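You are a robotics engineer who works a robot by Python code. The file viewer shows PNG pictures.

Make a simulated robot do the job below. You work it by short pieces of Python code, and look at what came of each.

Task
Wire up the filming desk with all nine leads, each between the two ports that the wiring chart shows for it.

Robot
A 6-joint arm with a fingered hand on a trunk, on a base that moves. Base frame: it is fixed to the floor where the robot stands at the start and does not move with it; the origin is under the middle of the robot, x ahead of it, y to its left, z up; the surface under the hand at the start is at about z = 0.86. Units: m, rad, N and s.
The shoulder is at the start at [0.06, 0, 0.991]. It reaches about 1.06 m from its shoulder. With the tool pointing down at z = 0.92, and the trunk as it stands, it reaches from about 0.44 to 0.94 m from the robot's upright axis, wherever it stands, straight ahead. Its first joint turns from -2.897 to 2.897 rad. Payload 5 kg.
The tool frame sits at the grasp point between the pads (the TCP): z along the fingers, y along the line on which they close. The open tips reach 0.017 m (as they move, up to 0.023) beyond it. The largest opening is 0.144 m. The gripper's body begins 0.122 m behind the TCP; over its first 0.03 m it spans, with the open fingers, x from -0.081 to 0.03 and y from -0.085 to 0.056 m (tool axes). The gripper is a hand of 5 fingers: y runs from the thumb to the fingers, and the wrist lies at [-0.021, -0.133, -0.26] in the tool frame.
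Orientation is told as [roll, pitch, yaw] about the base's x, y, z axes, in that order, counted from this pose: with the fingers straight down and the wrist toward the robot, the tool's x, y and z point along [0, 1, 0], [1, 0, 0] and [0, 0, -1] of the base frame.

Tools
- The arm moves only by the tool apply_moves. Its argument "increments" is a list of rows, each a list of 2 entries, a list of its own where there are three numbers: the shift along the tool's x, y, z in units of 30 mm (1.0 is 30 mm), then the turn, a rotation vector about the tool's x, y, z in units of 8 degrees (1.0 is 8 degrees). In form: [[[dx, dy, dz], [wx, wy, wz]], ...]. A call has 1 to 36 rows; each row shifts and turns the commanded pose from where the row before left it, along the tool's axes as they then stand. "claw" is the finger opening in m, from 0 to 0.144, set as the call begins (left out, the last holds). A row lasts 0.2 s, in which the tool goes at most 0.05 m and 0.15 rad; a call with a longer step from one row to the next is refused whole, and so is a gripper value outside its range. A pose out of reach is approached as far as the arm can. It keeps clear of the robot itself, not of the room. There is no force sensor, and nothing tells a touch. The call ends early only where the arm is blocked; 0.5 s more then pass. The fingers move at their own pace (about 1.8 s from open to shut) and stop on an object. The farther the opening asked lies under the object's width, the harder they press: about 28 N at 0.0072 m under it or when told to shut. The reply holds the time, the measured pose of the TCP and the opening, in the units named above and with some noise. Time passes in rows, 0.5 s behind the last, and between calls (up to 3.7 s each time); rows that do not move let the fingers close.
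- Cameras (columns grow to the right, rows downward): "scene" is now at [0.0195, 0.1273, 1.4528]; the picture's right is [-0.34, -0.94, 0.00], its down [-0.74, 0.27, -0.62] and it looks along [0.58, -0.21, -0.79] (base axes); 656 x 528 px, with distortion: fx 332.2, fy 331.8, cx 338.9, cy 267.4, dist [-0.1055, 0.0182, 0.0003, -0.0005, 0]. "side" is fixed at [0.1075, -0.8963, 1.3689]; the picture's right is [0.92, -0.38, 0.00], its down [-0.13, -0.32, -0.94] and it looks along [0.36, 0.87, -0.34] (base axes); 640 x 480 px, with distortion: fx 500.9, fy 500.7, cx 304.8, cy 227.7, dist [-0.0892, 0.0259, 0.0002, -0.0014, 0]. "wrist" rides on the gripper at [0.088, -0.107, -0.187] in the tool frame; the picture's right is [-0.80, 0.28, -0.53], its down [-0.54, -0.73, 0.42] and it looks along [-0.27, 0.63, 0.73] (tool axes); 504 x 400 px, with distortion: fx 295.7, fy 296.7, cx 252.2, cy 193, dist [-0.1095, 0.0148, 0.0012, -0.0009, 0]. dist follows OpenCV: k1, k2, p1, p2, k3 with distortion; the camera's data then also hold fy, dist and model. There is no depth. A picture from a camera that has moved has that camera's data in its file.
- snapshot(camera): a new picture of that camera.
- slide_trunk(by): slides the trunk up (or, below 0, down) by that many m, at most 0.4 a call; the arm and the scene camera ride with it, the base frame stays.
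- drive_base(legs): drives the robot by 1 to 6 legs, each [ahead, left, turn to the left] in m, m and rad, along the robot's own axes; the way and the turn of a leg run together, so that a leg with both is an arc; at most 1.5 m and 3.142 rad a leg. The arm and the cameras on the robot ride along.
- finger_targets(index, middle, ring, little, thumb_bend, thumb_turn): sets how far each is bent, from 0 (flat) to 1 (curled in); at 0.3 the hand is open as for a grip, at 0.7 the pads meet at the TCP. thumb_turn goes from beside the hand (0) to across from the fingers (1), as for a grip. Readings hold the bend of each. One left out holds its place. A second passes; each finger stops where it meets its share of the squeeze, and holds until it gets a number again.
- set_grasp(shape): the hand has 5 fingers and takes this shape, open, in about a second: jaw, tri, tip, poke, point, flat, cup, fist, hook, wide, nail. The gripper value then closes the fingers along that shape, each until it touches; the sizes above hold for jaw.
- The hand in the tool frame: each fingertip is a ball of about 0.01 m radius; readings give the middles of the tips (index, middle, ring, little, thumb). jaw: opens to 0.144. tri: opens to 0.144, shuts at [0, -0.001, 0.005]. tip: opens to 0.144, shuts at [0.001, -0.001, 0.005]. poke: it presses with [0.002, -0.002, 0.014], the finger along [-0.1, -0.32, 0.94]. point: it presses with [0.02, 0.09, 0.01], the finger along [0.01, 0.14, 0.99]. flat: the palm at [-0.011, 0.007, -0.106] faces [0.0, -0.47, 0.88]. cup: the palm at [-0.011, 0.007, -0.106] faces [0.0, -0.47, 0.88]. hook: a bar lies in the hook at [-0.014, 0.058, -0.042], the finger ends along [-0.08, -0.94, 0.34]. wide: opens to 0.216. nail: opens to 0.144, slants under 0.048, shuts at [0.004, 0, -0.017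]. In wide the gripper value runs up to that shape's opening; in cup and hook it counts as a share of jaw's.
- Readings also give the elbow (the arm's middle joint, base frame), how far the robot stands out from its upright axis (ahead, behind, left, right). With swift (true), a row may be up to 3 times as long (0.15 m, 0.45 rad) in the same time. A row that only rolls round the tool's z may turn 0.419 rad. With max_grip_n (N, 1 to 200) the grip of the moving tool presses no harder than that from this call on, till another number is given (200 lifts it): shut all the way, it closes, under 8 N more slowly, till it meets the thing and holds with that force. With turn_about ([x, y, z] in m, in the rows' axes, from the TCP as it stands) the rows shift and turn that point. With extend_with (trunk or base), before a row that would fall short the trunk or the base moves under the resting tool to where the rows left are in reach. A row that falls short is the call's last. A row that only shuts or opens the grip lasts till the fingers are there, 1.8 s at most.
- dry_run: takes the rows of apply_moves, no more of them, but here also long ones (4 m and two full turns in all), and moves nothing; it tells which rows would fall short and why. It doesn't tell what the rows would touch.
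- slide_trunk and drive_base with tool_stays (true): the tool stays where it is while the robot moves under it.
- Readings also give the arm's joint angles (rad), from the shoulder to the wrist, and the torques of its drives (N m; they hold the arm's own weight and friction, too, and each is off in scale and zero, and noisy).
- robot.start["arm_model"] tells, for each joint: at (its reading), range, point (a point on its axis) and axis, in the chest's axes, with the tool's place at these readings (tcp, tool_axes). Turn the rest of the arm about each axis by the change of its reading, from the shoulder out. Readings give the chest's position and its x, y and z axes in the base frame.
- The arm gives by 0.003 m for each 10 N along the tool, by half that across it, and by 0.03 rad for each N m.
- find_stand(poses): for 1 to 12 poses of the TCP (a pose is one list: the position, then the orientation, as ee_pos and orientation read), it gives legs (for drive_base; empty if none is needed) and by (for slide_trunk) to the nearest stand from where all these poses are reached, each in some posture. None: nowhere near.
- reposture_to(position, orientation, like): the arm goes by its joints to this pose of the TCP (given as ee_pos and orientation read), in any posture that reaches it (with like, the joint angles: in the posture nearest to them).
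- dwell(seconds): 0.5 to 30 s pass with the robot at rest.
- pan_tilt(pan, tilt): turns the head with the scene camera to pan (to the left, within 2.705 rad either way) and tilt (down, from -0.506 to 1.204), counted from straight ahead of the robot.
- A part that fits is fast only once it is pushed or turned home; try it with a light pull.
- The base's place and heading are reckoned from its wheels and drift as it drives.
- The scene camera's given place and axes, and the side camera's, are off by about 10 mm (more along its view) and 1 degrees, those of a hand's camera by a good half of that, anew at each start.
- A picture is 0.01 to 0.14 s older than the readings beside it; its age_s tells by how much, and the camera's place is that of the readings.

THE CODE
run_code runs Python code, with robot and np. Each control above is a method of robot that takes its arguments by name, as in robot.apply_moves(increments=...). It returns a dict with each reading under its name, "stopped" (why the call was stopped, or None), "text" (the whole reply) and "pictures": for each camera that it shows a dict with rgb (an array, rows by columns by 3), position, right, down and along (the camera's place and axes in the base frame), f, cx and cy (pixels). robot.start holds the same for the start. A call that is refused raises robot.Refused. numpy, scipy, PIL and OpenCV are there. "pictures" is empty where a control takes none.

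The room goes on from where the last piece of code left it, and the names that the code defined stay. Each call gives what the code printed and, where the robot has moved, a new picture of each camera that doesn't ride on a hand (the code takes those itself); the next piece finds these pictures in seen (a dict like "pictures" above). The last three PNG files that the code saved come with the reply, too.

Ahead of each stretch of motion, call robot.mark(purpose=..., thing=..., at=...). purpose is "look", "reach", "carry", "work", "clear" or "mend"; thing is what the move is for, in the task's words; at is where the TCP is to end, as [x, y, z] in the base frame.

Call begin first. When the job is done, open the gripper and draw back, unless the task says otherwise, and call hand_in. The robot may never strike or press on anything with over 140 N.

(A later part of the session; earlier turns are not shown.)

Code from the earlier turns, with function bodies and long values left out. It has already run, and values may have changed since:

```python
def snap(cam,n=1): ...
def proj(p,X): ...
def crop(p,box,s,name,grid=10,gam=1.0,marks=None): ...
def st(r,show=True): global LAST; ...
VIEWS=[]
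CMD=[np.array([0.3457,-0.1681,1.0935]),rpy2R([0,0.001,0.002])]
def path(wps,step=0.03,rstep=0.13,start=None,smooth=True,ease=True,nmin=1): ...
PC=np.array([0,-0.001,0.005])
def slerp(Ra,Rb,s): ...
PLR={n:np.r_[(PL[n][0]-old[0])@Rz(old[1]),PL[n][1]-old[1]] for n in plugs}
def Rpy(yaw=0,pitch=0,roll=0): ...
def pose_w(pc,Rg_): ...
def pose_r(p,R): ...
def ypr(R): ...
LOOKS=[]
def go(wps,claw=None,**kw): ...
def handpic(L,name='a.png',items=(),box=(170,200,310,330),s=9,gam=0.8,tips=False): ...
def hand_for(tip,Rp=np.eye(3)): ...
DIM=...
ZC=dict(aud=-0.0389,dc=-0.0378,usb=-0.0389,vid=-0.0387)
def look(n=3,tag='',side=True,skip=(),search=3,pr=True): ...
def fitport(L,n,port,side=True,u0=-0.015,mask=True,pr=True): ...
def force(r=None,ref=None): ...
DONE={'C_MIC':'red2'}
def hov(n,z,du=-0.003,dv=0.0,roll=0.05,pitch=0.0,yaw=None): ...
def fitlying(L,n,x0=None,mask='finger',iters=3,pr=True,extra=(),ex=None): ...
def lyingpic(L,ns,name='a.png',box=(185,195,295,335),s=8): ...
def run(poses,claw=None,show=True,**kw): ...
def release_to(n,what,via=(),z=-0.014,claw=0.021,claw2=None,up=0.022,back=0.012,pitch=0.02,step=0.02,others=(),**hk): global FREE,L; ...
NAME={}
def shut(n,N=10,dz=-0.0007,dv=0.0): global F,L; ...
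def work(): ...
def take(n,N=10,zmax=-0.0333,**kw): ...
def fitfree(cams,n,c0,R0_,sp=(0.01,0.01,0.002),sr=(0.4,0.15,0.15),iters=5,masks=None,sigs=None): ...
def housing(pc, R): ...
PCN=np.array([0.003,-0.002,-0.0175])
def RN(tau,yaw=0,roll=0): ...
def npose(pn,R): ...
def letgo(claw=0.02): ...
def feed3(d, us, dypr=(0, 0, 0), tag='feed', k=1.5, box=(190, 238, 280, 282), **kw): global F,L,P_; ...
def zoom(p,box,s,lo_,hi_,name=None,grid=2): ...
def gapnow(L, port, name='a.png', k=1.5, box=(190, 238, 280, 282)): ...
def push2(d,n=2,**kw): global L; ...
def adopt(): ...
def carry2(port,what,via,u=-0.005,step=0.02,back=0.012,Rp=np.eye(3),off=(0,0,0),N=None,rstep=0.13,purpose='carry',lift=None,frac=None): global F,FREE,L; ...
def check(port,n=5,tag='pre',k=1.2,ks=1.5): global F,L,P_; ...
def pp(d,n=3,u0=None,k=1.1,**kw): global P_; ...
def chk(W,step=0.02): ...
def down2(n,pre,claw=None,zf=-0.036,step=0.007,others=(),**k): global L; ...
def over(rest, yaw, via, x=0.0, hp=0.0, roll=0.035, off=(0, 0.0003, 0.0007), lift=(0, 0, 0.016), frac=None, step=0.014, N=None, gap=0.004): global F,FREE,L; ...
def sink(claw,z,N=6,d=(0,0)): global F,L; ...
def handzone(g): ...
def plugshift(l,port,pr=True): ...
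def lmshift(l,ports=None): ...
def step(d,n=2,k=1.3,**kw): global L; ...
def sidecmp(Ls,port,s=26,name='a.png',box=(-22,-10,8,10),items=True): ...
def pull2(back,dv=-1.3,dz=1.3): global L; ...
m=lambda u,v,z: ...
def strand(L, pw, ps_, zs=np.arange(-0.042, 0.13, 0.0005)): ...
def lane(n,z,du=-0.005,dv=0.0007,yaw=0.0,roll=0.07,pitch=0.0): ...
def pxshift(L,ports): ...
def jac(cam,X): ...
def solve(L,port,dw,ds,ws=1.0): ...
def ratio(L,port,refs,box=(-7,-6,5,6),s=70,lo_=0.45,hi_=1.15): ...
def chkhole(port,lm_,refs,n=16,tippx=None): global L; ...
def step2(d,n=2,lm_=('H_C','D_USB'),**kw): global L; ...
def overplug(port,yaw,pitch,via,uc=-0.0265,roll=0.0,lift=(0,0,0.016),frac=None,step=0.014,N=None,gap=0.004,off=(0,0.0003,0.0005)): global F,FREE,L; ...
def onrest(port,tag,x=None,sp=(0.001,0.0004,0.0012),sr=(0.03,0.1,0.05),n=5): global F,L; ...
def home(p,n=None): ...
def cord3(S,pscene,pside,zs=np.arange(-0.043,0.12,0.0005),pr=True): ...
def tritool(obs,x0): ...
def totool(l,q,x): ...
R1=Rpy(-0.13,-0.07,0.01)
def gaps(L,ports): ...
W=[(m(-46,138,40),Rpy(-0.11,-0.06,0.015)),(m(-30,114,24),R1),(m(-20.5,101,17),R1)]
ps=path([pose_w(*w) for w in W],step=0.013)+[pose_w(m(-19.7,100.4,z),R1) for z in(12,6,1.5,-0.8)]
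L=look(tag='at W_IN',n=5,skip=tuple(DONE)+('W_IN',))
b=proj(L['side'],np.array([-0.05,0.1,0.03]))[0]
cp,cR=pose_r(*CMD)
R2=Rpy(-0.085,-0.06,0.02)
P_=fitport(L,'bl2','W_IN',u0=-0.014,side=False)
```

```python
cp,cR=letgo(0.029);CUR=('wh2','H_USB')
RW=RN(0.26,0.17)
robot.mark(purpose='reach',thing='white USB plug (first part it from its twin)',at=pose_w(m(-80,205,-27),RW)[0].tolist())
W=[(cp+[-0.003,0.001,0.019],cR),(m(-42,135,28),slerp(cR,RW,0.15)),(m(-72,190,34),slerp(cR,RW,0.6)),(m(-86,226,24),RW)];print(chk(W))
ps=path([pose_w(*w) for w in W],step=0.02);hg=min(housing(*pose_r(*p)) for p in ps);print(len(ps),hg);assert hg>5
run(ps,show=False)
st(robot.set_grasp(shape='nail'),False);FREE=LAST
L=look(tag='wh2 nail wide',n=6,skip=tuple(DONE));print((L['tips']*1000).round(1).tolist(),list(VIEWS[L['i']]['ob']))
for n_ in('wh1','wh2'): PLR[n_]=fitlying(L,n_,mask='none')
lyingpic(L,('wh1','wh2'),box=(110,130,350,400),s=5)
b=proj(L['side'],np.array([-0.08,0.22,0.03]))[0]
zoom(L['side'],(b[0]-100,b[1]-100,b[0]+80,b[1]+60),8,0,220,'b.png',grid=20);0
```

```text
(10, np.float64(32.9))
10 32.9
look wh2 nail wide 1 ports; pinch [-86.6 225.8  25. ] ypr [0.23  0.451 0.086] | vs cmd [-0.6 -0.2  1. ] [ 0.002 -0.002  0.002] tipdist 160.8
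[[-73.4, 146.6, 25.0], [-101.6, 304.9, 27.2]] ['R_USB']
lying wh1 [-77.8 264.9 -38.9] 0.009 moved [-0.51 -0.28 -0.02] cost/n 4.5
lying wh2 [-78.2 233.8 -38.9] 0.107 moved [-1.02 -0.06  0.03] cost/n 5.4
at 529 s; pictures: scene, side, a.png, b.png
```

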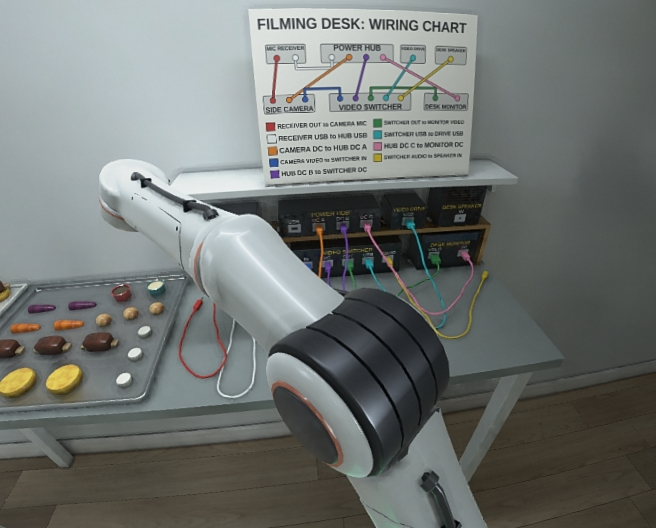

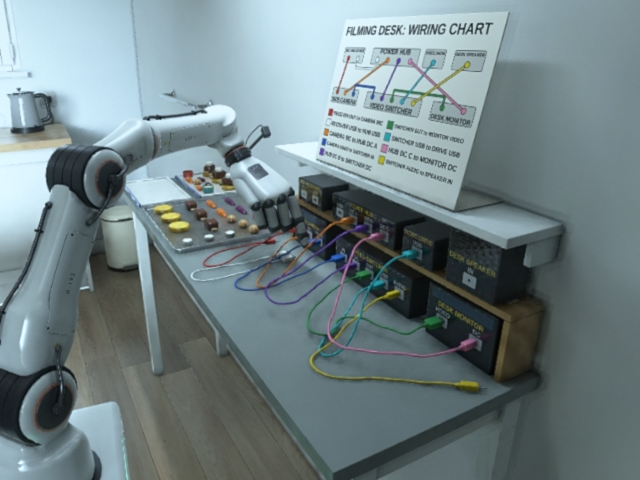

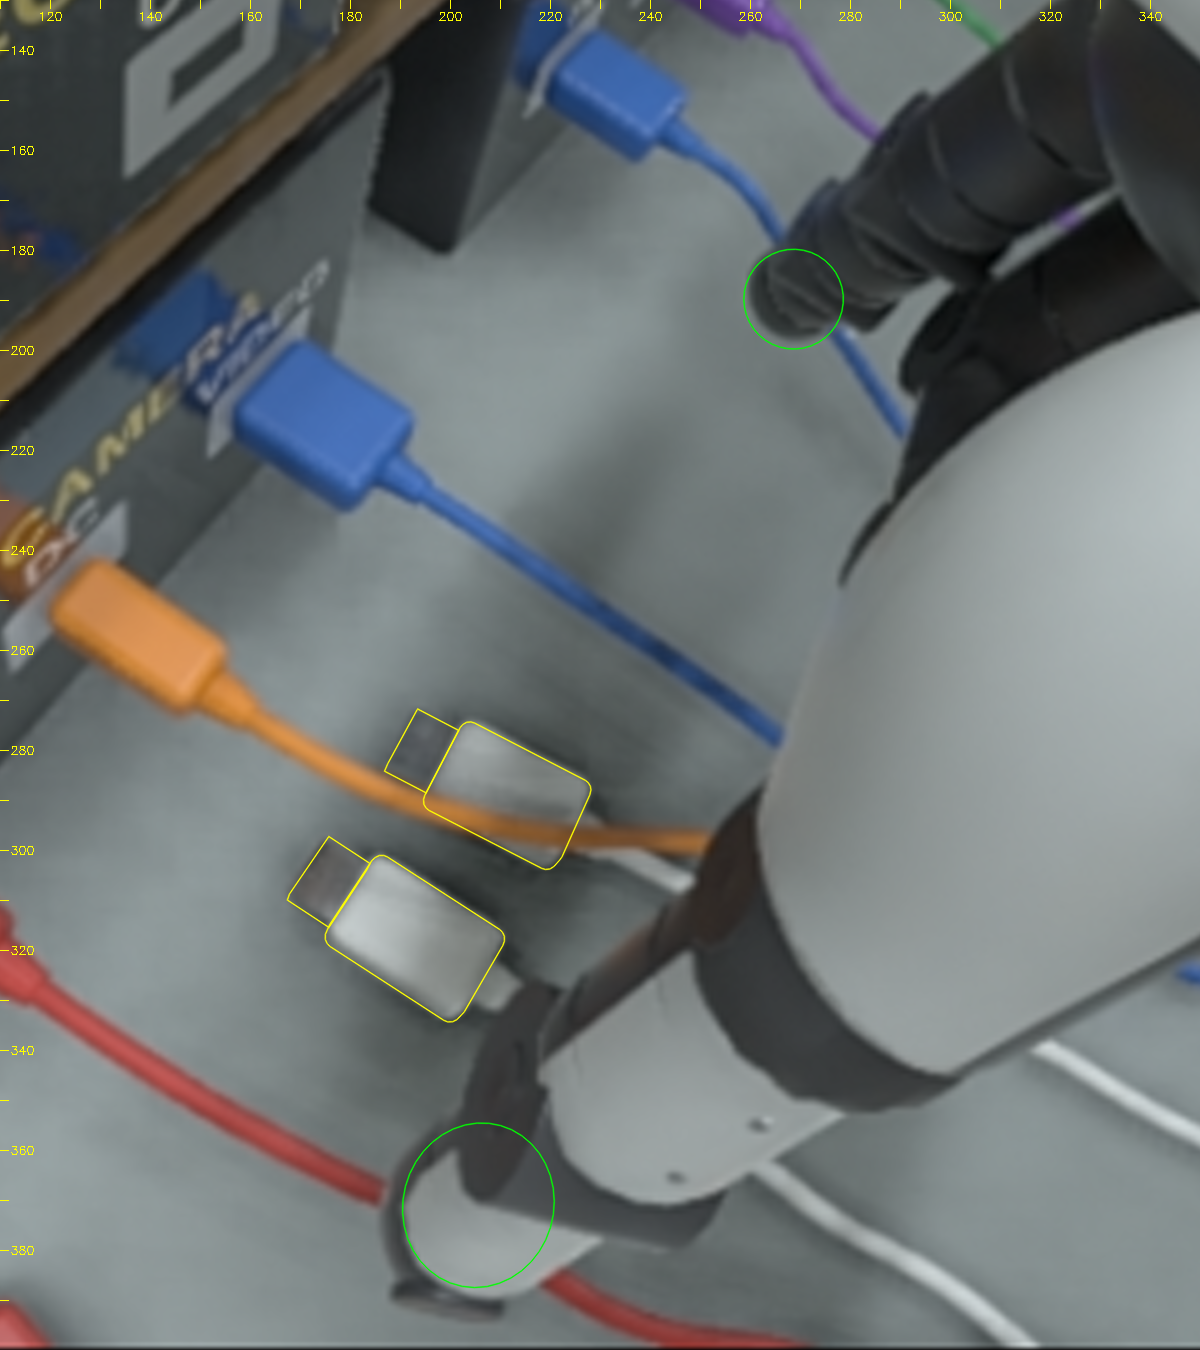

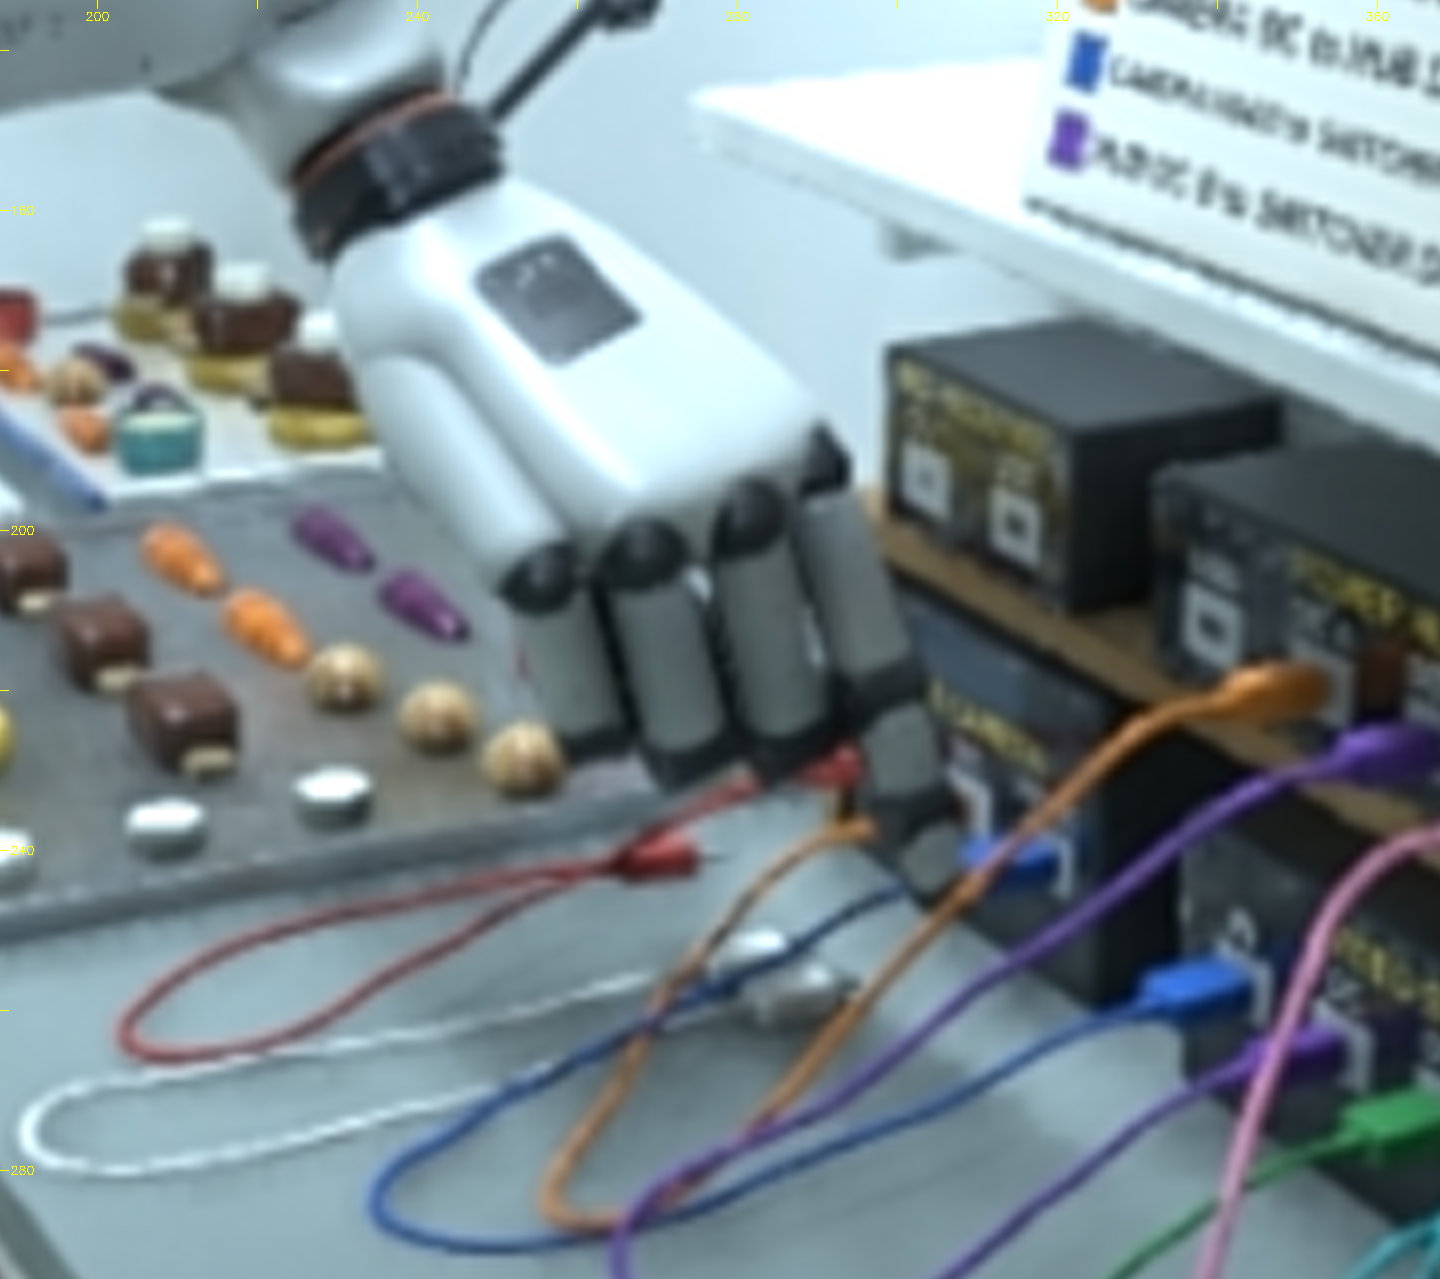

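```python
import inspect
L=look(3,'wh hover')
print(PLR['wh1'],PLR['wh2'],PLR['red1'],PLR['ye2'])
print('tips',(np.array(L['tips'])*1000).round(1))
lyingpic(L,['wh1','wh2','red1'],'a.png',box=(60,100,460,400),s=4)
sc=snap('scene',3);sd=snap('side',3)
crop(sc,(100,60,460,330),4,'b.png',grid=20)
crop(sd,(230,130,560,380),4.5,'c.png',grid=20)
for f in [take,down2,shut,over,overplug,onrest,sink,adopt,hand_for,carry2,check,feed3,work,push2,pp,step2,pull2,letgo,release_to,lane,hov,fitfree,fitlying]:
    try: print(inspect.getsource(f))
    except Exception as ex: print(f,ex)
```

```text
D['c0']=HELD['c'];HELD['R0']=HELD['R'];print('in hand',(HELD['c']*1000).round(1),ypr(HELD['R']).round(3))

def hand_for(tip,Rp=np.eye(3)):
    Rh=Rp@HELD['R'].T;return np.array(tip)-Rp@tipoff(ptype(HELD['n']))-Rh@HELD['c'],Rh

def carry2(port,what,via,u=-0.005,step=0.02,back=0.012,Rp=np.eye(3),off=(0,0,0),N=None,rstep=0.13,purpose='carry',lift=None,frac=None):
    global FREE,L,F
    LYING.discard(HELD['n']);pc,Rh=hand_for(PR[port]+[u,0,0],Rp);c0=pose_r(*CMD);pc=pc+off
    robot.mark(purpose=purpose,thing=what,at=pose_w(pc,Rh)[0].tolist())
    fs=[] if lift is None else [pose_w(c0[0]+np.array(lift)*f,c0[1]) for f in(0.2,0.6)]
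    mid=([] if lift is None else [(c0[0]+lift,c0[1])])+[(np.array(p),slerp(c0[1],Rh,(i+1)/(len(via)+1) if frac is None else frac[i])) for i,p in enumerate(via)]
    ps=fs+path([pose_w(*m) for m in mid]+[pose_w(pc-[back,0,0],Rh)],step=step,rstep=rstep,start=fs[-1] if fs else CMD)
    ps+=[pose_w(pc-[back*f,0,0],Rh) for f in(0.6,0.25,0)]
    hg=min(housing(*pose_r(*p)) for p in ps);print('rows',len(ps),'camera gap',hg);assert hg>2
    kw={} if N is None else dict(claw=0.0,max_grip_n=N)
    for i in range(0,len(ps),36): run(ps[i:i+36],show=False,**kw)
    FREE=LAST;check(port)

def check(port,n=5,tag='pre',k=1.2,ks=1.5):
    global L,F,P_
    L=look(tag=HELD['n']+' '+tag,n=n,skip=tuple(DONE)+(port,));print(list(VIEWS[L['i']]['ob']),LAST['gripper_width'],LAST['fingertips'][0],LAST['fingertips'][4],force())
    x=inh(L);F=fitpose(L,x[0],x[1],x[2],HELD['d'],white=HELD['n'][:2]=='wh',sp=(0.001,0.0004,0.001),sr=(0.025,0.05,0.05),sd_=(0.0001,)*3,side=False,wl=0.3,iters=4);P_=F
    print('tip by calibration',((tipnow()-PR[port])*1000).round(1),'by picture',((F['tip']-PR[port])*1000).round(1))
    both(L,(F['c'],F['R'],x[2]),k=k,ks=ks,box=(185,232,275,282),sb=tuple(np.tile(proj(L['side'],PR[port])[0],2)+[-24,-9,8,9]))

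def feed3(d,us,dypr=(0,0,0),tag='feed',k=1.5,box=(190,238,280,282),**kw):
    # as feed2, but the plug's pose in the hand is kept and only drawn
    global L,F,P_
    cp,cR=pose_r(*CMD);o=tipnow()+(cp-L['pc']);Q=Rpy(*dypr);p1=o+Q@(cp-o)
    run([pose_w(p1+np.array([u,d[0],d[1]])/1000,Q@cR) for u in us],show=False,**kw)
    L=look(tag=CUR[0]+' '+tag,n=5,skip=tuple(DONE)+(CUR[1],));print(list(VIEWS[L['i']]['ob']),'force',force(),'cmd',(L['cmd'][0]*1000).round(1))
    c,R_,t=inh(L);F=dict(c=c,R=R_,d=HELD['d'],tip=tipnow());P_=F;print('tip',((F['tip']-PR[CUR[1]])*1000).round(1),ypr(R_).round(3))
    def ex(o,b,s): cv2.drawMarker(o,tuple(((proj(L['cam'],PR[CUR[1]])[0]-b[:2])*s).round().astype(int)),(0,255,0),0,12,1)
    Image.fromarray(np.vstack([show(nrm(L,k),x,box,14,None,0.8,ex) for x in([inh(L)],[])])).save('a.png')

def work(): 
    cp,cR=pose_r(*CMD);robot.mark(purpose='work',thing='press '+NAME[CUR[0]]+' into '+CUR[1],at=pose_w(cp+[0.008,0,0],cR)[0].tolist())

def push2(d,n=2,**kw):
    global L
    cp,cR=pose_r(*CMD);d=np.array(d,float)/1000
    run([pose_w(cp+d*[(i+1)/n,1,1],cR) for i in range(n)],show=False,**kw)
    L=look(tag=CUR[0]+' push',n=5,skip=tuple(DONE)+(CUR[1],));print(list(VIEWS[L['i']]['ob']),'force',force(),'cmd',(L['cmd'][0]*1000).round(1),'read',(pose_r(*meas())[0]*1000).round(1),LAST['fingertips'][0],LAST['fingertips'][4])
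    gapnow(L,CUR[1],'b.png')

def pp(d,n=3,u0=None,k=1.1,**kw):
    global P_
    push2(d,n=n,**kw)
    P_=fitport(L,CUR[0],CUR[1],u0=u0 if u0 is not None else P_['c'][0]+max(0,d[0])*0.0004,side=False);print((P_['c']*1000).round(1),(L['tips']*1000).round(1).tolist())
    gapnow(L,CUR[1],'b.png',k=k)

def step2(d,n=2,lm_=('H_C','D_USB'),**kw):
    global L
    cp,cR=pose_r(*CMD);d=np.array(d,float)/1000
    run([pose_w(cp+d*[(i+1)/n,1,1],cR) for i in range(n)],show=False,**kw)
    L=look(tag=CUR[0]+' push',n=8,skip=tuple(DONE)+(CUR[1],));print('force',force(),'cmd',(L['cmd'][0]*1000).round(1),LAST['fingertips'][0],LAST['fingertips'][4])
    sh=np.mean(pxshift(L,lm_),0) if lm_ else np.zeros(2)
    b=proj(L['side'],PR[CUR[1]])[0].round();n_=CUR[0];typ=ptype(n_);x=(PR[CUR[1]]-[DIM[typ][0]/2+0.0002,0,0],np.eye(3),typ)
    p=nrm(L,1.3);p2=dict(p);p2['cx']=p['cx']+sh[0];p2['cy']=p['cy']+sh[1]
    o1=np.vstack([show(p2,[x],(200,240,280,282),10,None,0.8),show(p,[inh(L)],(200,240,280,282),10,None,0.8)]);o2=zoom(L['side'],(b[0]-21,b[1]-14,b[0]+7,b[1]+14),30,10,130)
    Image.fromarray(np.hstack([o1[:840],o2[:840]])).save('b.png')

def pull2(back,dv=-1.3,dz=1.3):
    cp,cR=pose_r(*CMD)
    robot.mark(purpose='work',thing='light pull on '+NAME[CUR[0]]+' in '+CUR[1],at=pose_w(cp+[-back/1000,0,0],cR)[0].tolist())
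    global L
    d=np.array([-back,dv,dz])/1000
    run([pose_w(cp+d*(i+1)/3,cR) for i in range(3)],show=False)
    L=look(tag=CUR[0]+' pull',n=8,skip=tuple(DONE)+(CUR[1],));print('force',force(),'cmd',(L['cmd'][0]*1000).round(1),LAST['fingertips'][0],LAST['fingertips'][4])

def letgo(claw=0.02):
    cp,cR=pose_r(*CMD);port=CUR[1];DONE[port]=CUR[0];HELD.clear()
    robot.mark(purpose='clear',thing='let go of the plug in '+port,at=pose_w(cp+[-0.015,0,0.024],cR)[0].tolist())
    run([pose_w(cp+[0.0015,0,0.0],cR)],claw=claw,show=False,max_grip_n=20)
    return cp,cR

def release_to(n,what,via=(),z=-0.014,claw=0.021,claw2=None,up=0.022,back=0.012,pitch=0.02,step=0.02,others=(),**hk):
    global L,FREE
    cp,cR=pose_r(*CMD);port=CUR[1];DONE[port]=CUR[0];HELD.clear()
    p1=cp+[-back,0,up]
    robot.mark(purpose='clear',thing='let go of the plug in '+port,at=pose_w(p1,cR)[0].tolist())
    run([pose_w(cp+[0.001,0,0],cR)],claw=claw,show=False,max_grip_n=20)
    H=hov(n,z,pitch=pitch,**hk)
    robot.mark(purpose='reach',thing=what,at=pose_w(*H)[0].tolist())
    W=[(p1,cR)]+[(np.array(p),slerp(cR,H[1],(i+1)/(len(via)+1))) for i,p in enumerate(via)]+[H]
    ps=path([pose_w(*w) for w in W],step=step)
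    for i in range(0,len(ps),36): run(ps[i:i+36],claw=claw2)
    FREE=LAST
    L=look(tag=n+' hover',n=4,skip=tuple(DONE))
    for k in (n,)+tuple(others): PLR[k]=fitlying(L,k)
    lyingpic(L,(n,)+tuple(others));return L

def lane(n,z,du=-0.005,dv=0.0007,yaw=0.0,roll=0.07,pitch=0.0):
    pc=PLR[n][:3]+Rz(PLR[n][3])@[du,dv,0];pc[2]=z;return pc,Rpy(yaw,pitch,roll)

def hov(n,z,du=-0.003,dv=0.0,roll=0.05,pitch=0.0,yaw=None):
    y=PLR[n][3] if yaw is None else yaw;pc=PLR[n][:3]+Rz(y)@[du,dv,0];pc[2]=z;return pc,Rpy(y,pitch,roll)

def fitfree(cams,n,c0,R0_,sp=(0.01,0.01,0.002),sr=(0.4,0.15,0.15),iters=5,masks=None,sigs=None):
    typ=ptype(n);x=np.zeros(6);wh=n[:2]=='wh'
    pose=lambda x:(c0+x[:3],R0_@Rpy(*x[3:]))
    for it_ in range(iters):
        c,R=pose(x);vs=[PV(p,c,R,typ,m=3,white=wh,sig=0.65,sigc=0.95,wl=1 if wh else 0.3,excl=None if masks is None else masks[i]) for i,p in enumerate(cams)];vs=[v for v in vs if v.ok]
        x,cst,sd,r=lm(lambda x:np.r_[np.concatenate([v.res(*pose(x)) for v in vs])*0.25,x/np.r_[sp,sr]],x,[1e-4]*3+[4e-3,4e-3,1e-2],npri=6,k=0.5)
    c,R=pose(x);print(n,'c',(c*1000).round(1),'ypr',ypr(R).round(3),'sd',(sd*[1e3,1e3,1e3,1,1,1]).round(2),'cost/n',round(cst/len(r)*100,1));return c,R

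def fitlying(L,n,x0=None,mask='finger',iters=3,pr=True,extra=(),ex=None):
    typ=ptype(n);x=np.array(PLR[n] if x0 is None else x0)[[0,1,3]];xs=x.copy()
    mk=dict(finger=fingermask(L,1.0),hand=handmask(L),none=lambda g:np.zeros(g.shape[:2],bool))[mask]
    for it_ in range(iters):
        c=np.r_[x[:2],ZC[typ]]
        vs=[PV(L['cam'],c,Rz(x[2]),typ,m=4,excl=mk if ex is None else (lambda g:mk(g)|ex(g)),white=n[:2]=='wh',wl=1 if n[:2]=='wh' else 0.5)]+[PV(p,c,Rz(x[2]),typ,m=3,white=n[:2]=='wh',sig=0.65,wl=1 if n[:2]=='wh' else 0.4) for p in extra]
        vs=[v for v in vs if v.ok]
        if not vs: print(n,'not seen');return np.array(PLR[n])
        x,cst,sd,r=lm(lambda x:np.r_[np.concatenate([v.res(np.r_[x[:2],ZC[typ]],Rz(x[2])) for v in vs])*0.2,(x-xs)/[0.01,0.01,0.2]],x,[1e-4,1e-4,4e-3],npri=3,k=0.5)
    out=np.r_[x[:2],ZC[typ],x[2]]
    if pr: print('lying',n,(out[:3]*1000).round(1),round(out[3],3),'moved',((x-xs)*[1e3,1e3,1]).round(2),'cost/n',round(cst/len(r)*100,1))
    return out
at 529 s; pictures: a.png, b.png, c.png
```

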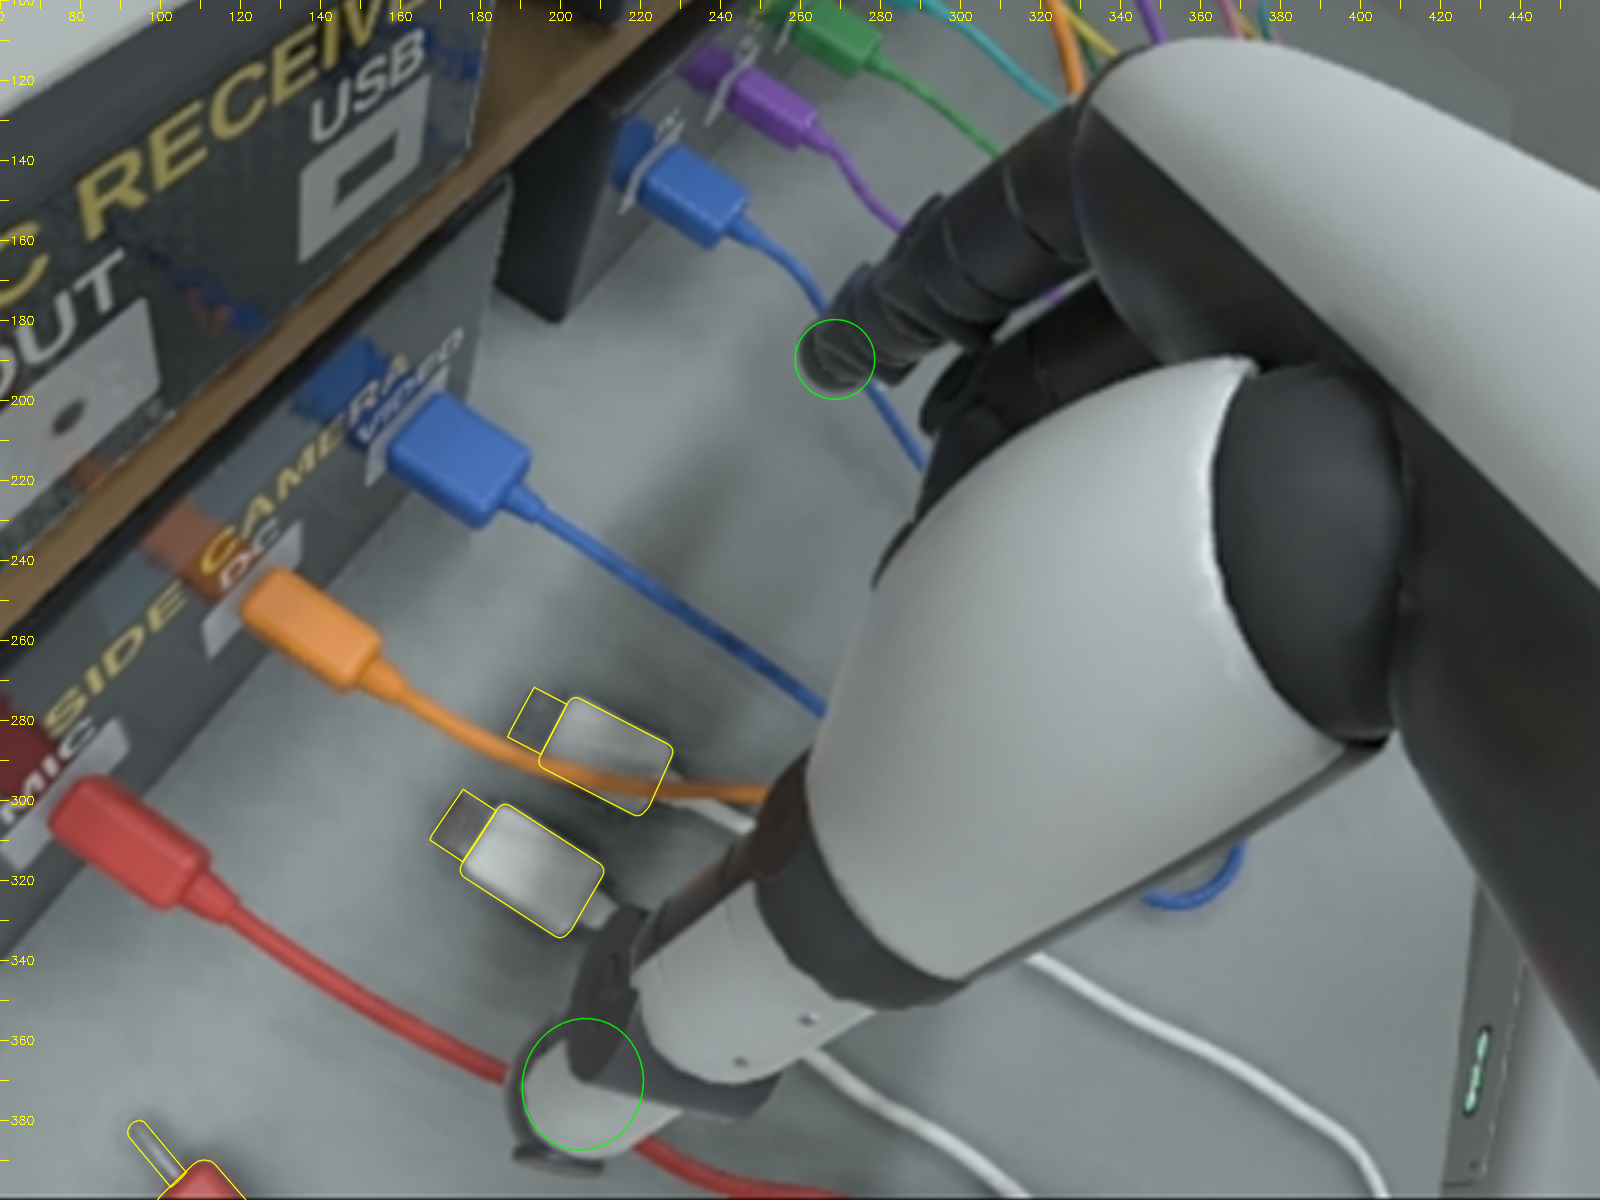

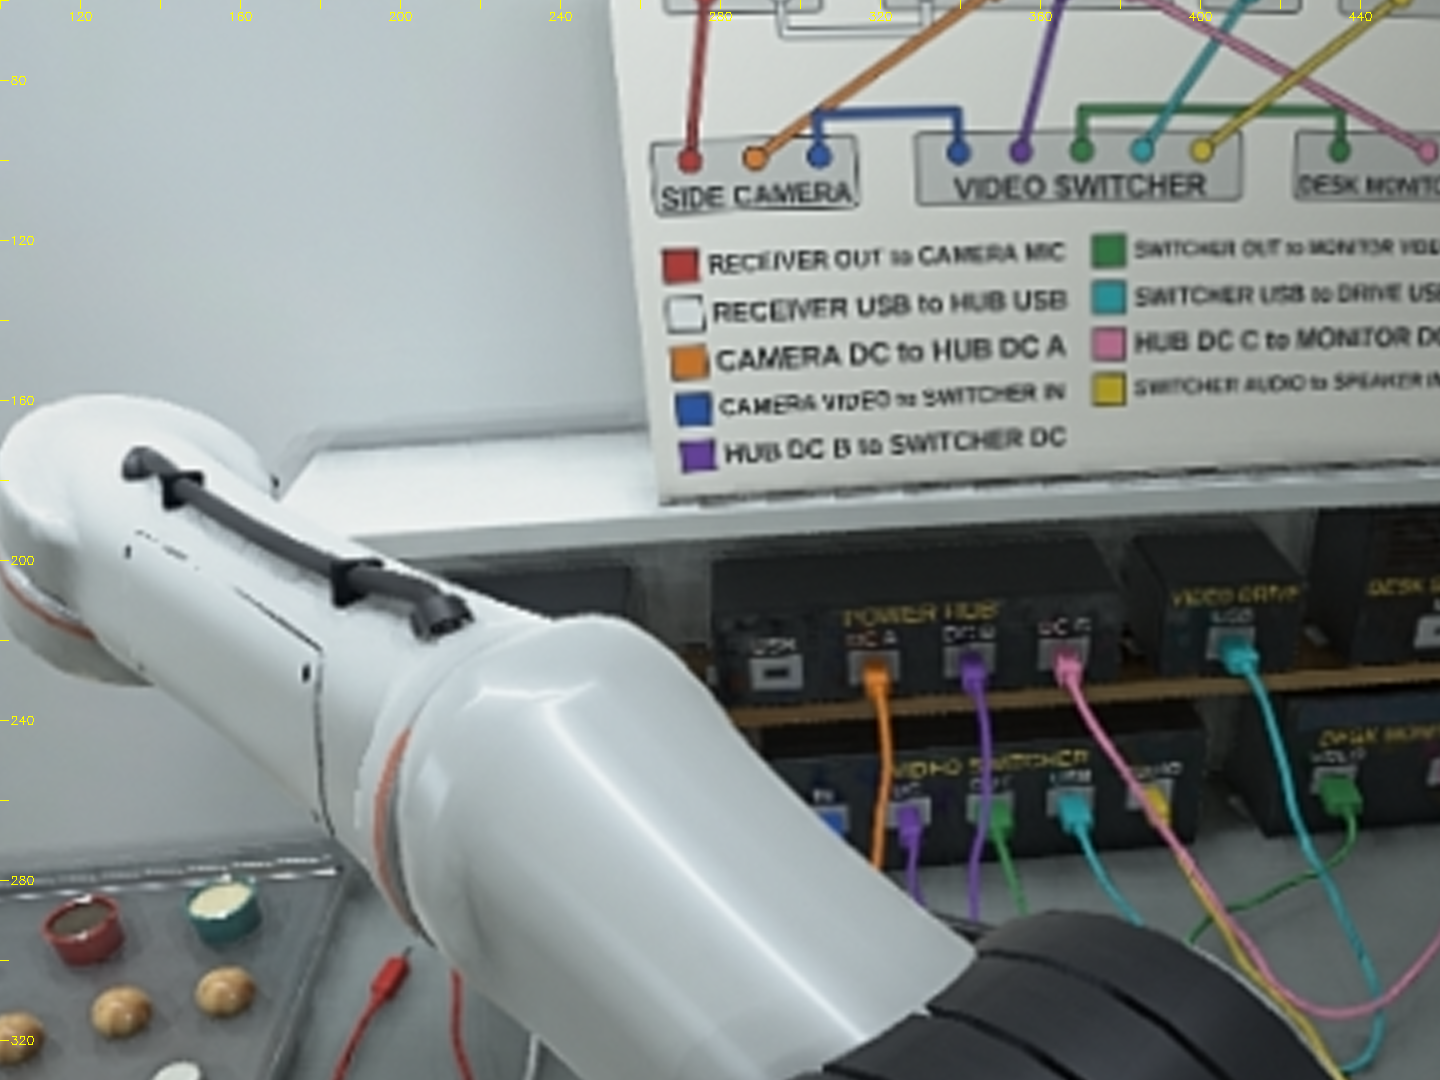

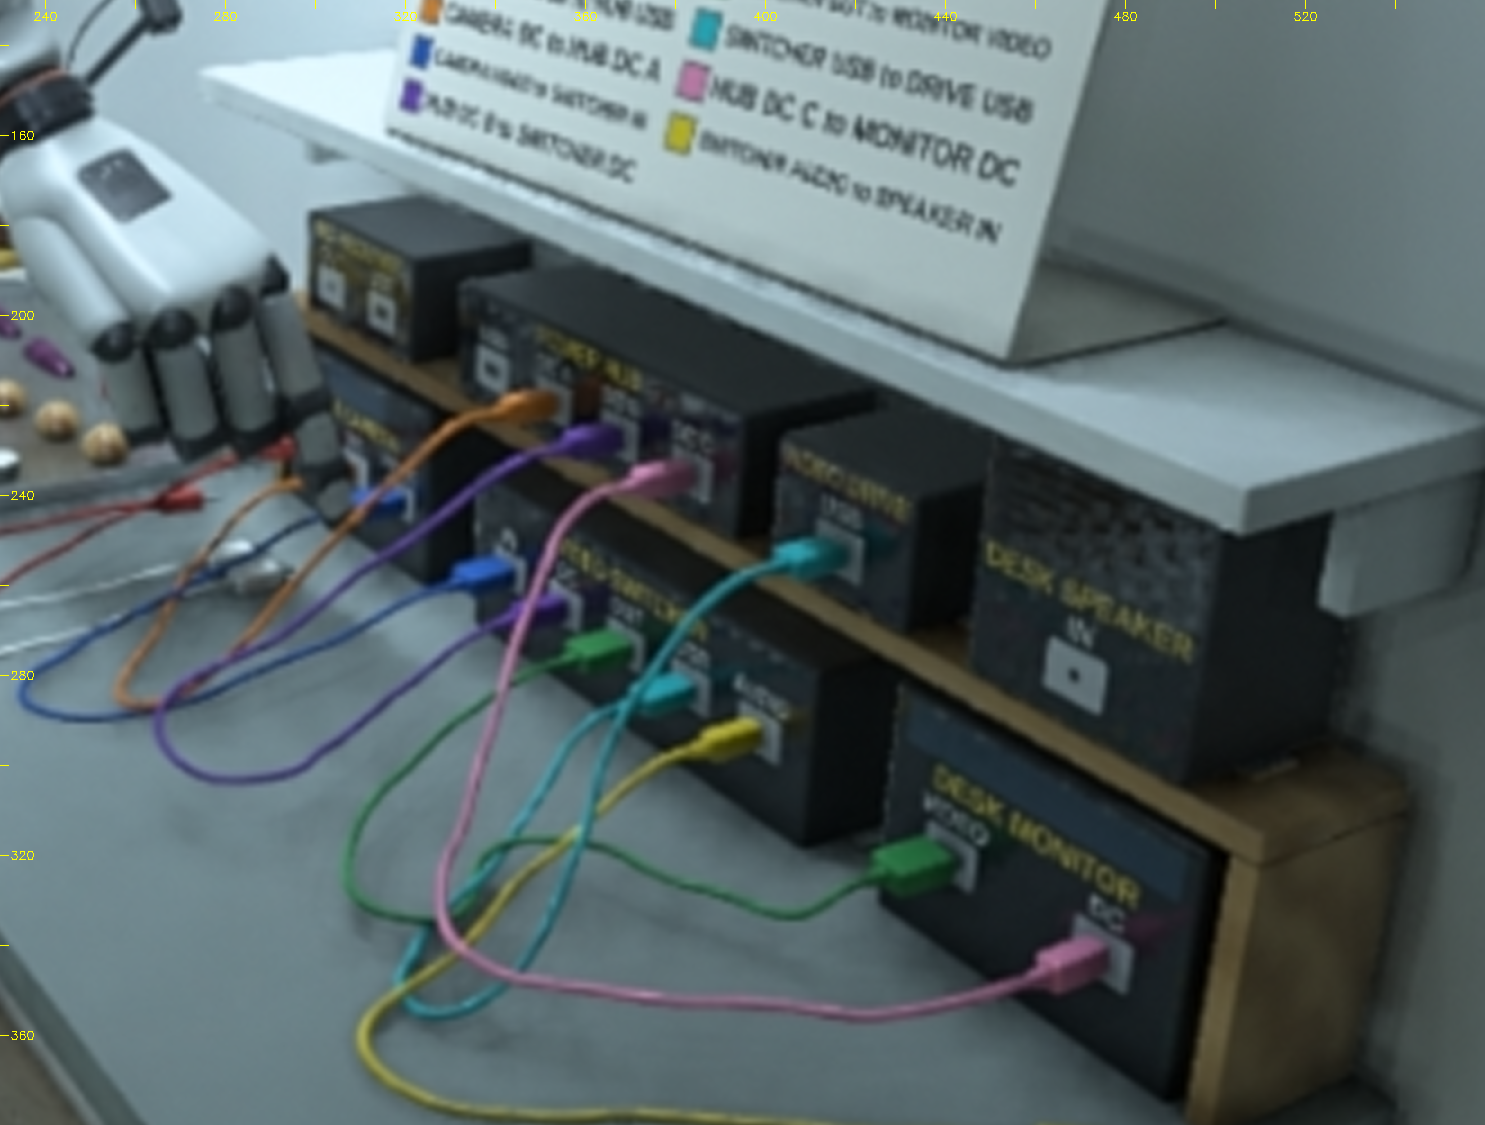

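```python
print(PLR['wh1'],PLR['wh2'],PLR['red1'],PLR['ye2'])
print('tips',(np.array(L['tips'])*1000).round(1), 'pc',L['pc'],ypr(L['R']))
print(DIM,ZC,PC,PCN)
print(LAST['text'])
```

```text
[-0.0778  0.2649 -0.0389  0.0091] [-0.0782  0.2338 -0.0389  0.1071] [-0.0665  0.3522 -0.0389 -0.2229] [-0.0482 -0.3454 -0.0389 -0.753 ]
tips [[ -73.4  146.6   25. ]
 [-101.6  304.9   27.2]] pc [-0.0866  0.2258  0.025 ] [0.2304 0.4513 0.0865]
{'aud': [0.0277, 0.0122, 0.0102, 0.0136, 0.0035, 0.0035, 0.0078, 0.0039, 0.0025], 'dc': [0.0277, 0.0137, 0.0105, 0.0086, 0.0055, 0.0055, 0.0076, 0.0038, 0.002], 'usb': [0.0278, 0.0171, 0.0087, 0.0088, 0.012, 0.0045, 0.007, 0.0036, 0.002], 'vid': [0.0275, 0.0217, 0.0104, 0.0084, 0.014, 0.004, 0.0072, 0.0039, 0.002]} {'aud': -0.0389, 'dc': -0.0378, 'usb': -0.0389, 'vid': -0.0387} [ 0.    -0.001  0.005] [ 0.003  -0.002  -0.0175]
t: 529.1
ee_pos: [0.4977, 0.1449, 0.9359]
orientation: [0.264, 0.001, -1.292]
gripper_width: 0.138
shape: nail
bend: [0.31, 0.93, 0.95, 0.96, 0.28, 0.97]
fingertips: [[-0.0005, 0.0793, 0.0047], [-0.0128, -0.005, -0.0678], [-0.0355, -0.0102, -0.0778], [-0.0508, -0.012, -0.0883], [-0.0007, -0.0815, 0.0027]]
joint angles: [-0.784, 0.449, 0.0, 1.168, -1.349, 2.016, 1.485]
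joint torques: [0.67, -27.88, -0.24, -12.25, -2.25, -1.0, 0.11]
elbow: [0.0849, -0.0466, 1.1636]
trunk travel left (down, up): [-0.27, 0.32]
robot x, y, heading: [-0.1093, -0.1777, 0.004]
stands out: [0.644, 0.319, 0.486, 0.319]
chest position: [-0.1091, -0.1776, 0.8617]
chest axes: [[1.0, 0.0013, -0.0009], [-0.0013, 1.0, -0.0015], [0.0009, 0.0015, 1.0]]
head pan, tilt: [-0.052, 0.618]
at 529 s; pictures: none, as the robot has not moved
```

```python
print(pose_r(*CMD)[0],housing(m(-86,223,-19),RW))
robot.mark(purpose='reach',thing=NAME['wh2'],at=pose_w(m(-80,215,-27),RW)[0].tolist())
W=[(m(-85,224,5),RW),(m(-80,222,-19),RW)]
print(chk(W))
go(W,claw=0.075,step=0.011,max_grip_n=20,show=False)
L=look(4,'wh down',skip=tuple(DONE));print(force(),(L['tips']*1000).round(1).tolist(),LAST['fingertips'][0],LAST['fingertips'][4])
lyingpic(L,['wh1','wh2'],'a.png',box=(130,150,370,350),s=6)
sd=snap('side',3);crop(sd,(230,190,380,310),10,'b.png',grid=20)
```

```text
[-0.086  0.226  0.024] 22.5
(3, np.float64(16.5))
look wh down 2 ports; pinch [-80.1 222.7 -18.1] ypr [0.23  0.45  0.085] | vs cmd [-0.1  0.7  0.9] [ 0.003 -0.003  0.001] tipdist 89.1
[-1.7 -0.5  1.1] [[-71.2, 179.5, -18.5], [-87.5, 267.1, -16.5]] [0.0012, 0.0431, 0.0057] [0.0008, -0.046, 0.0035]
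at 530 s; pictures: scene, side, a.png, b.png
```

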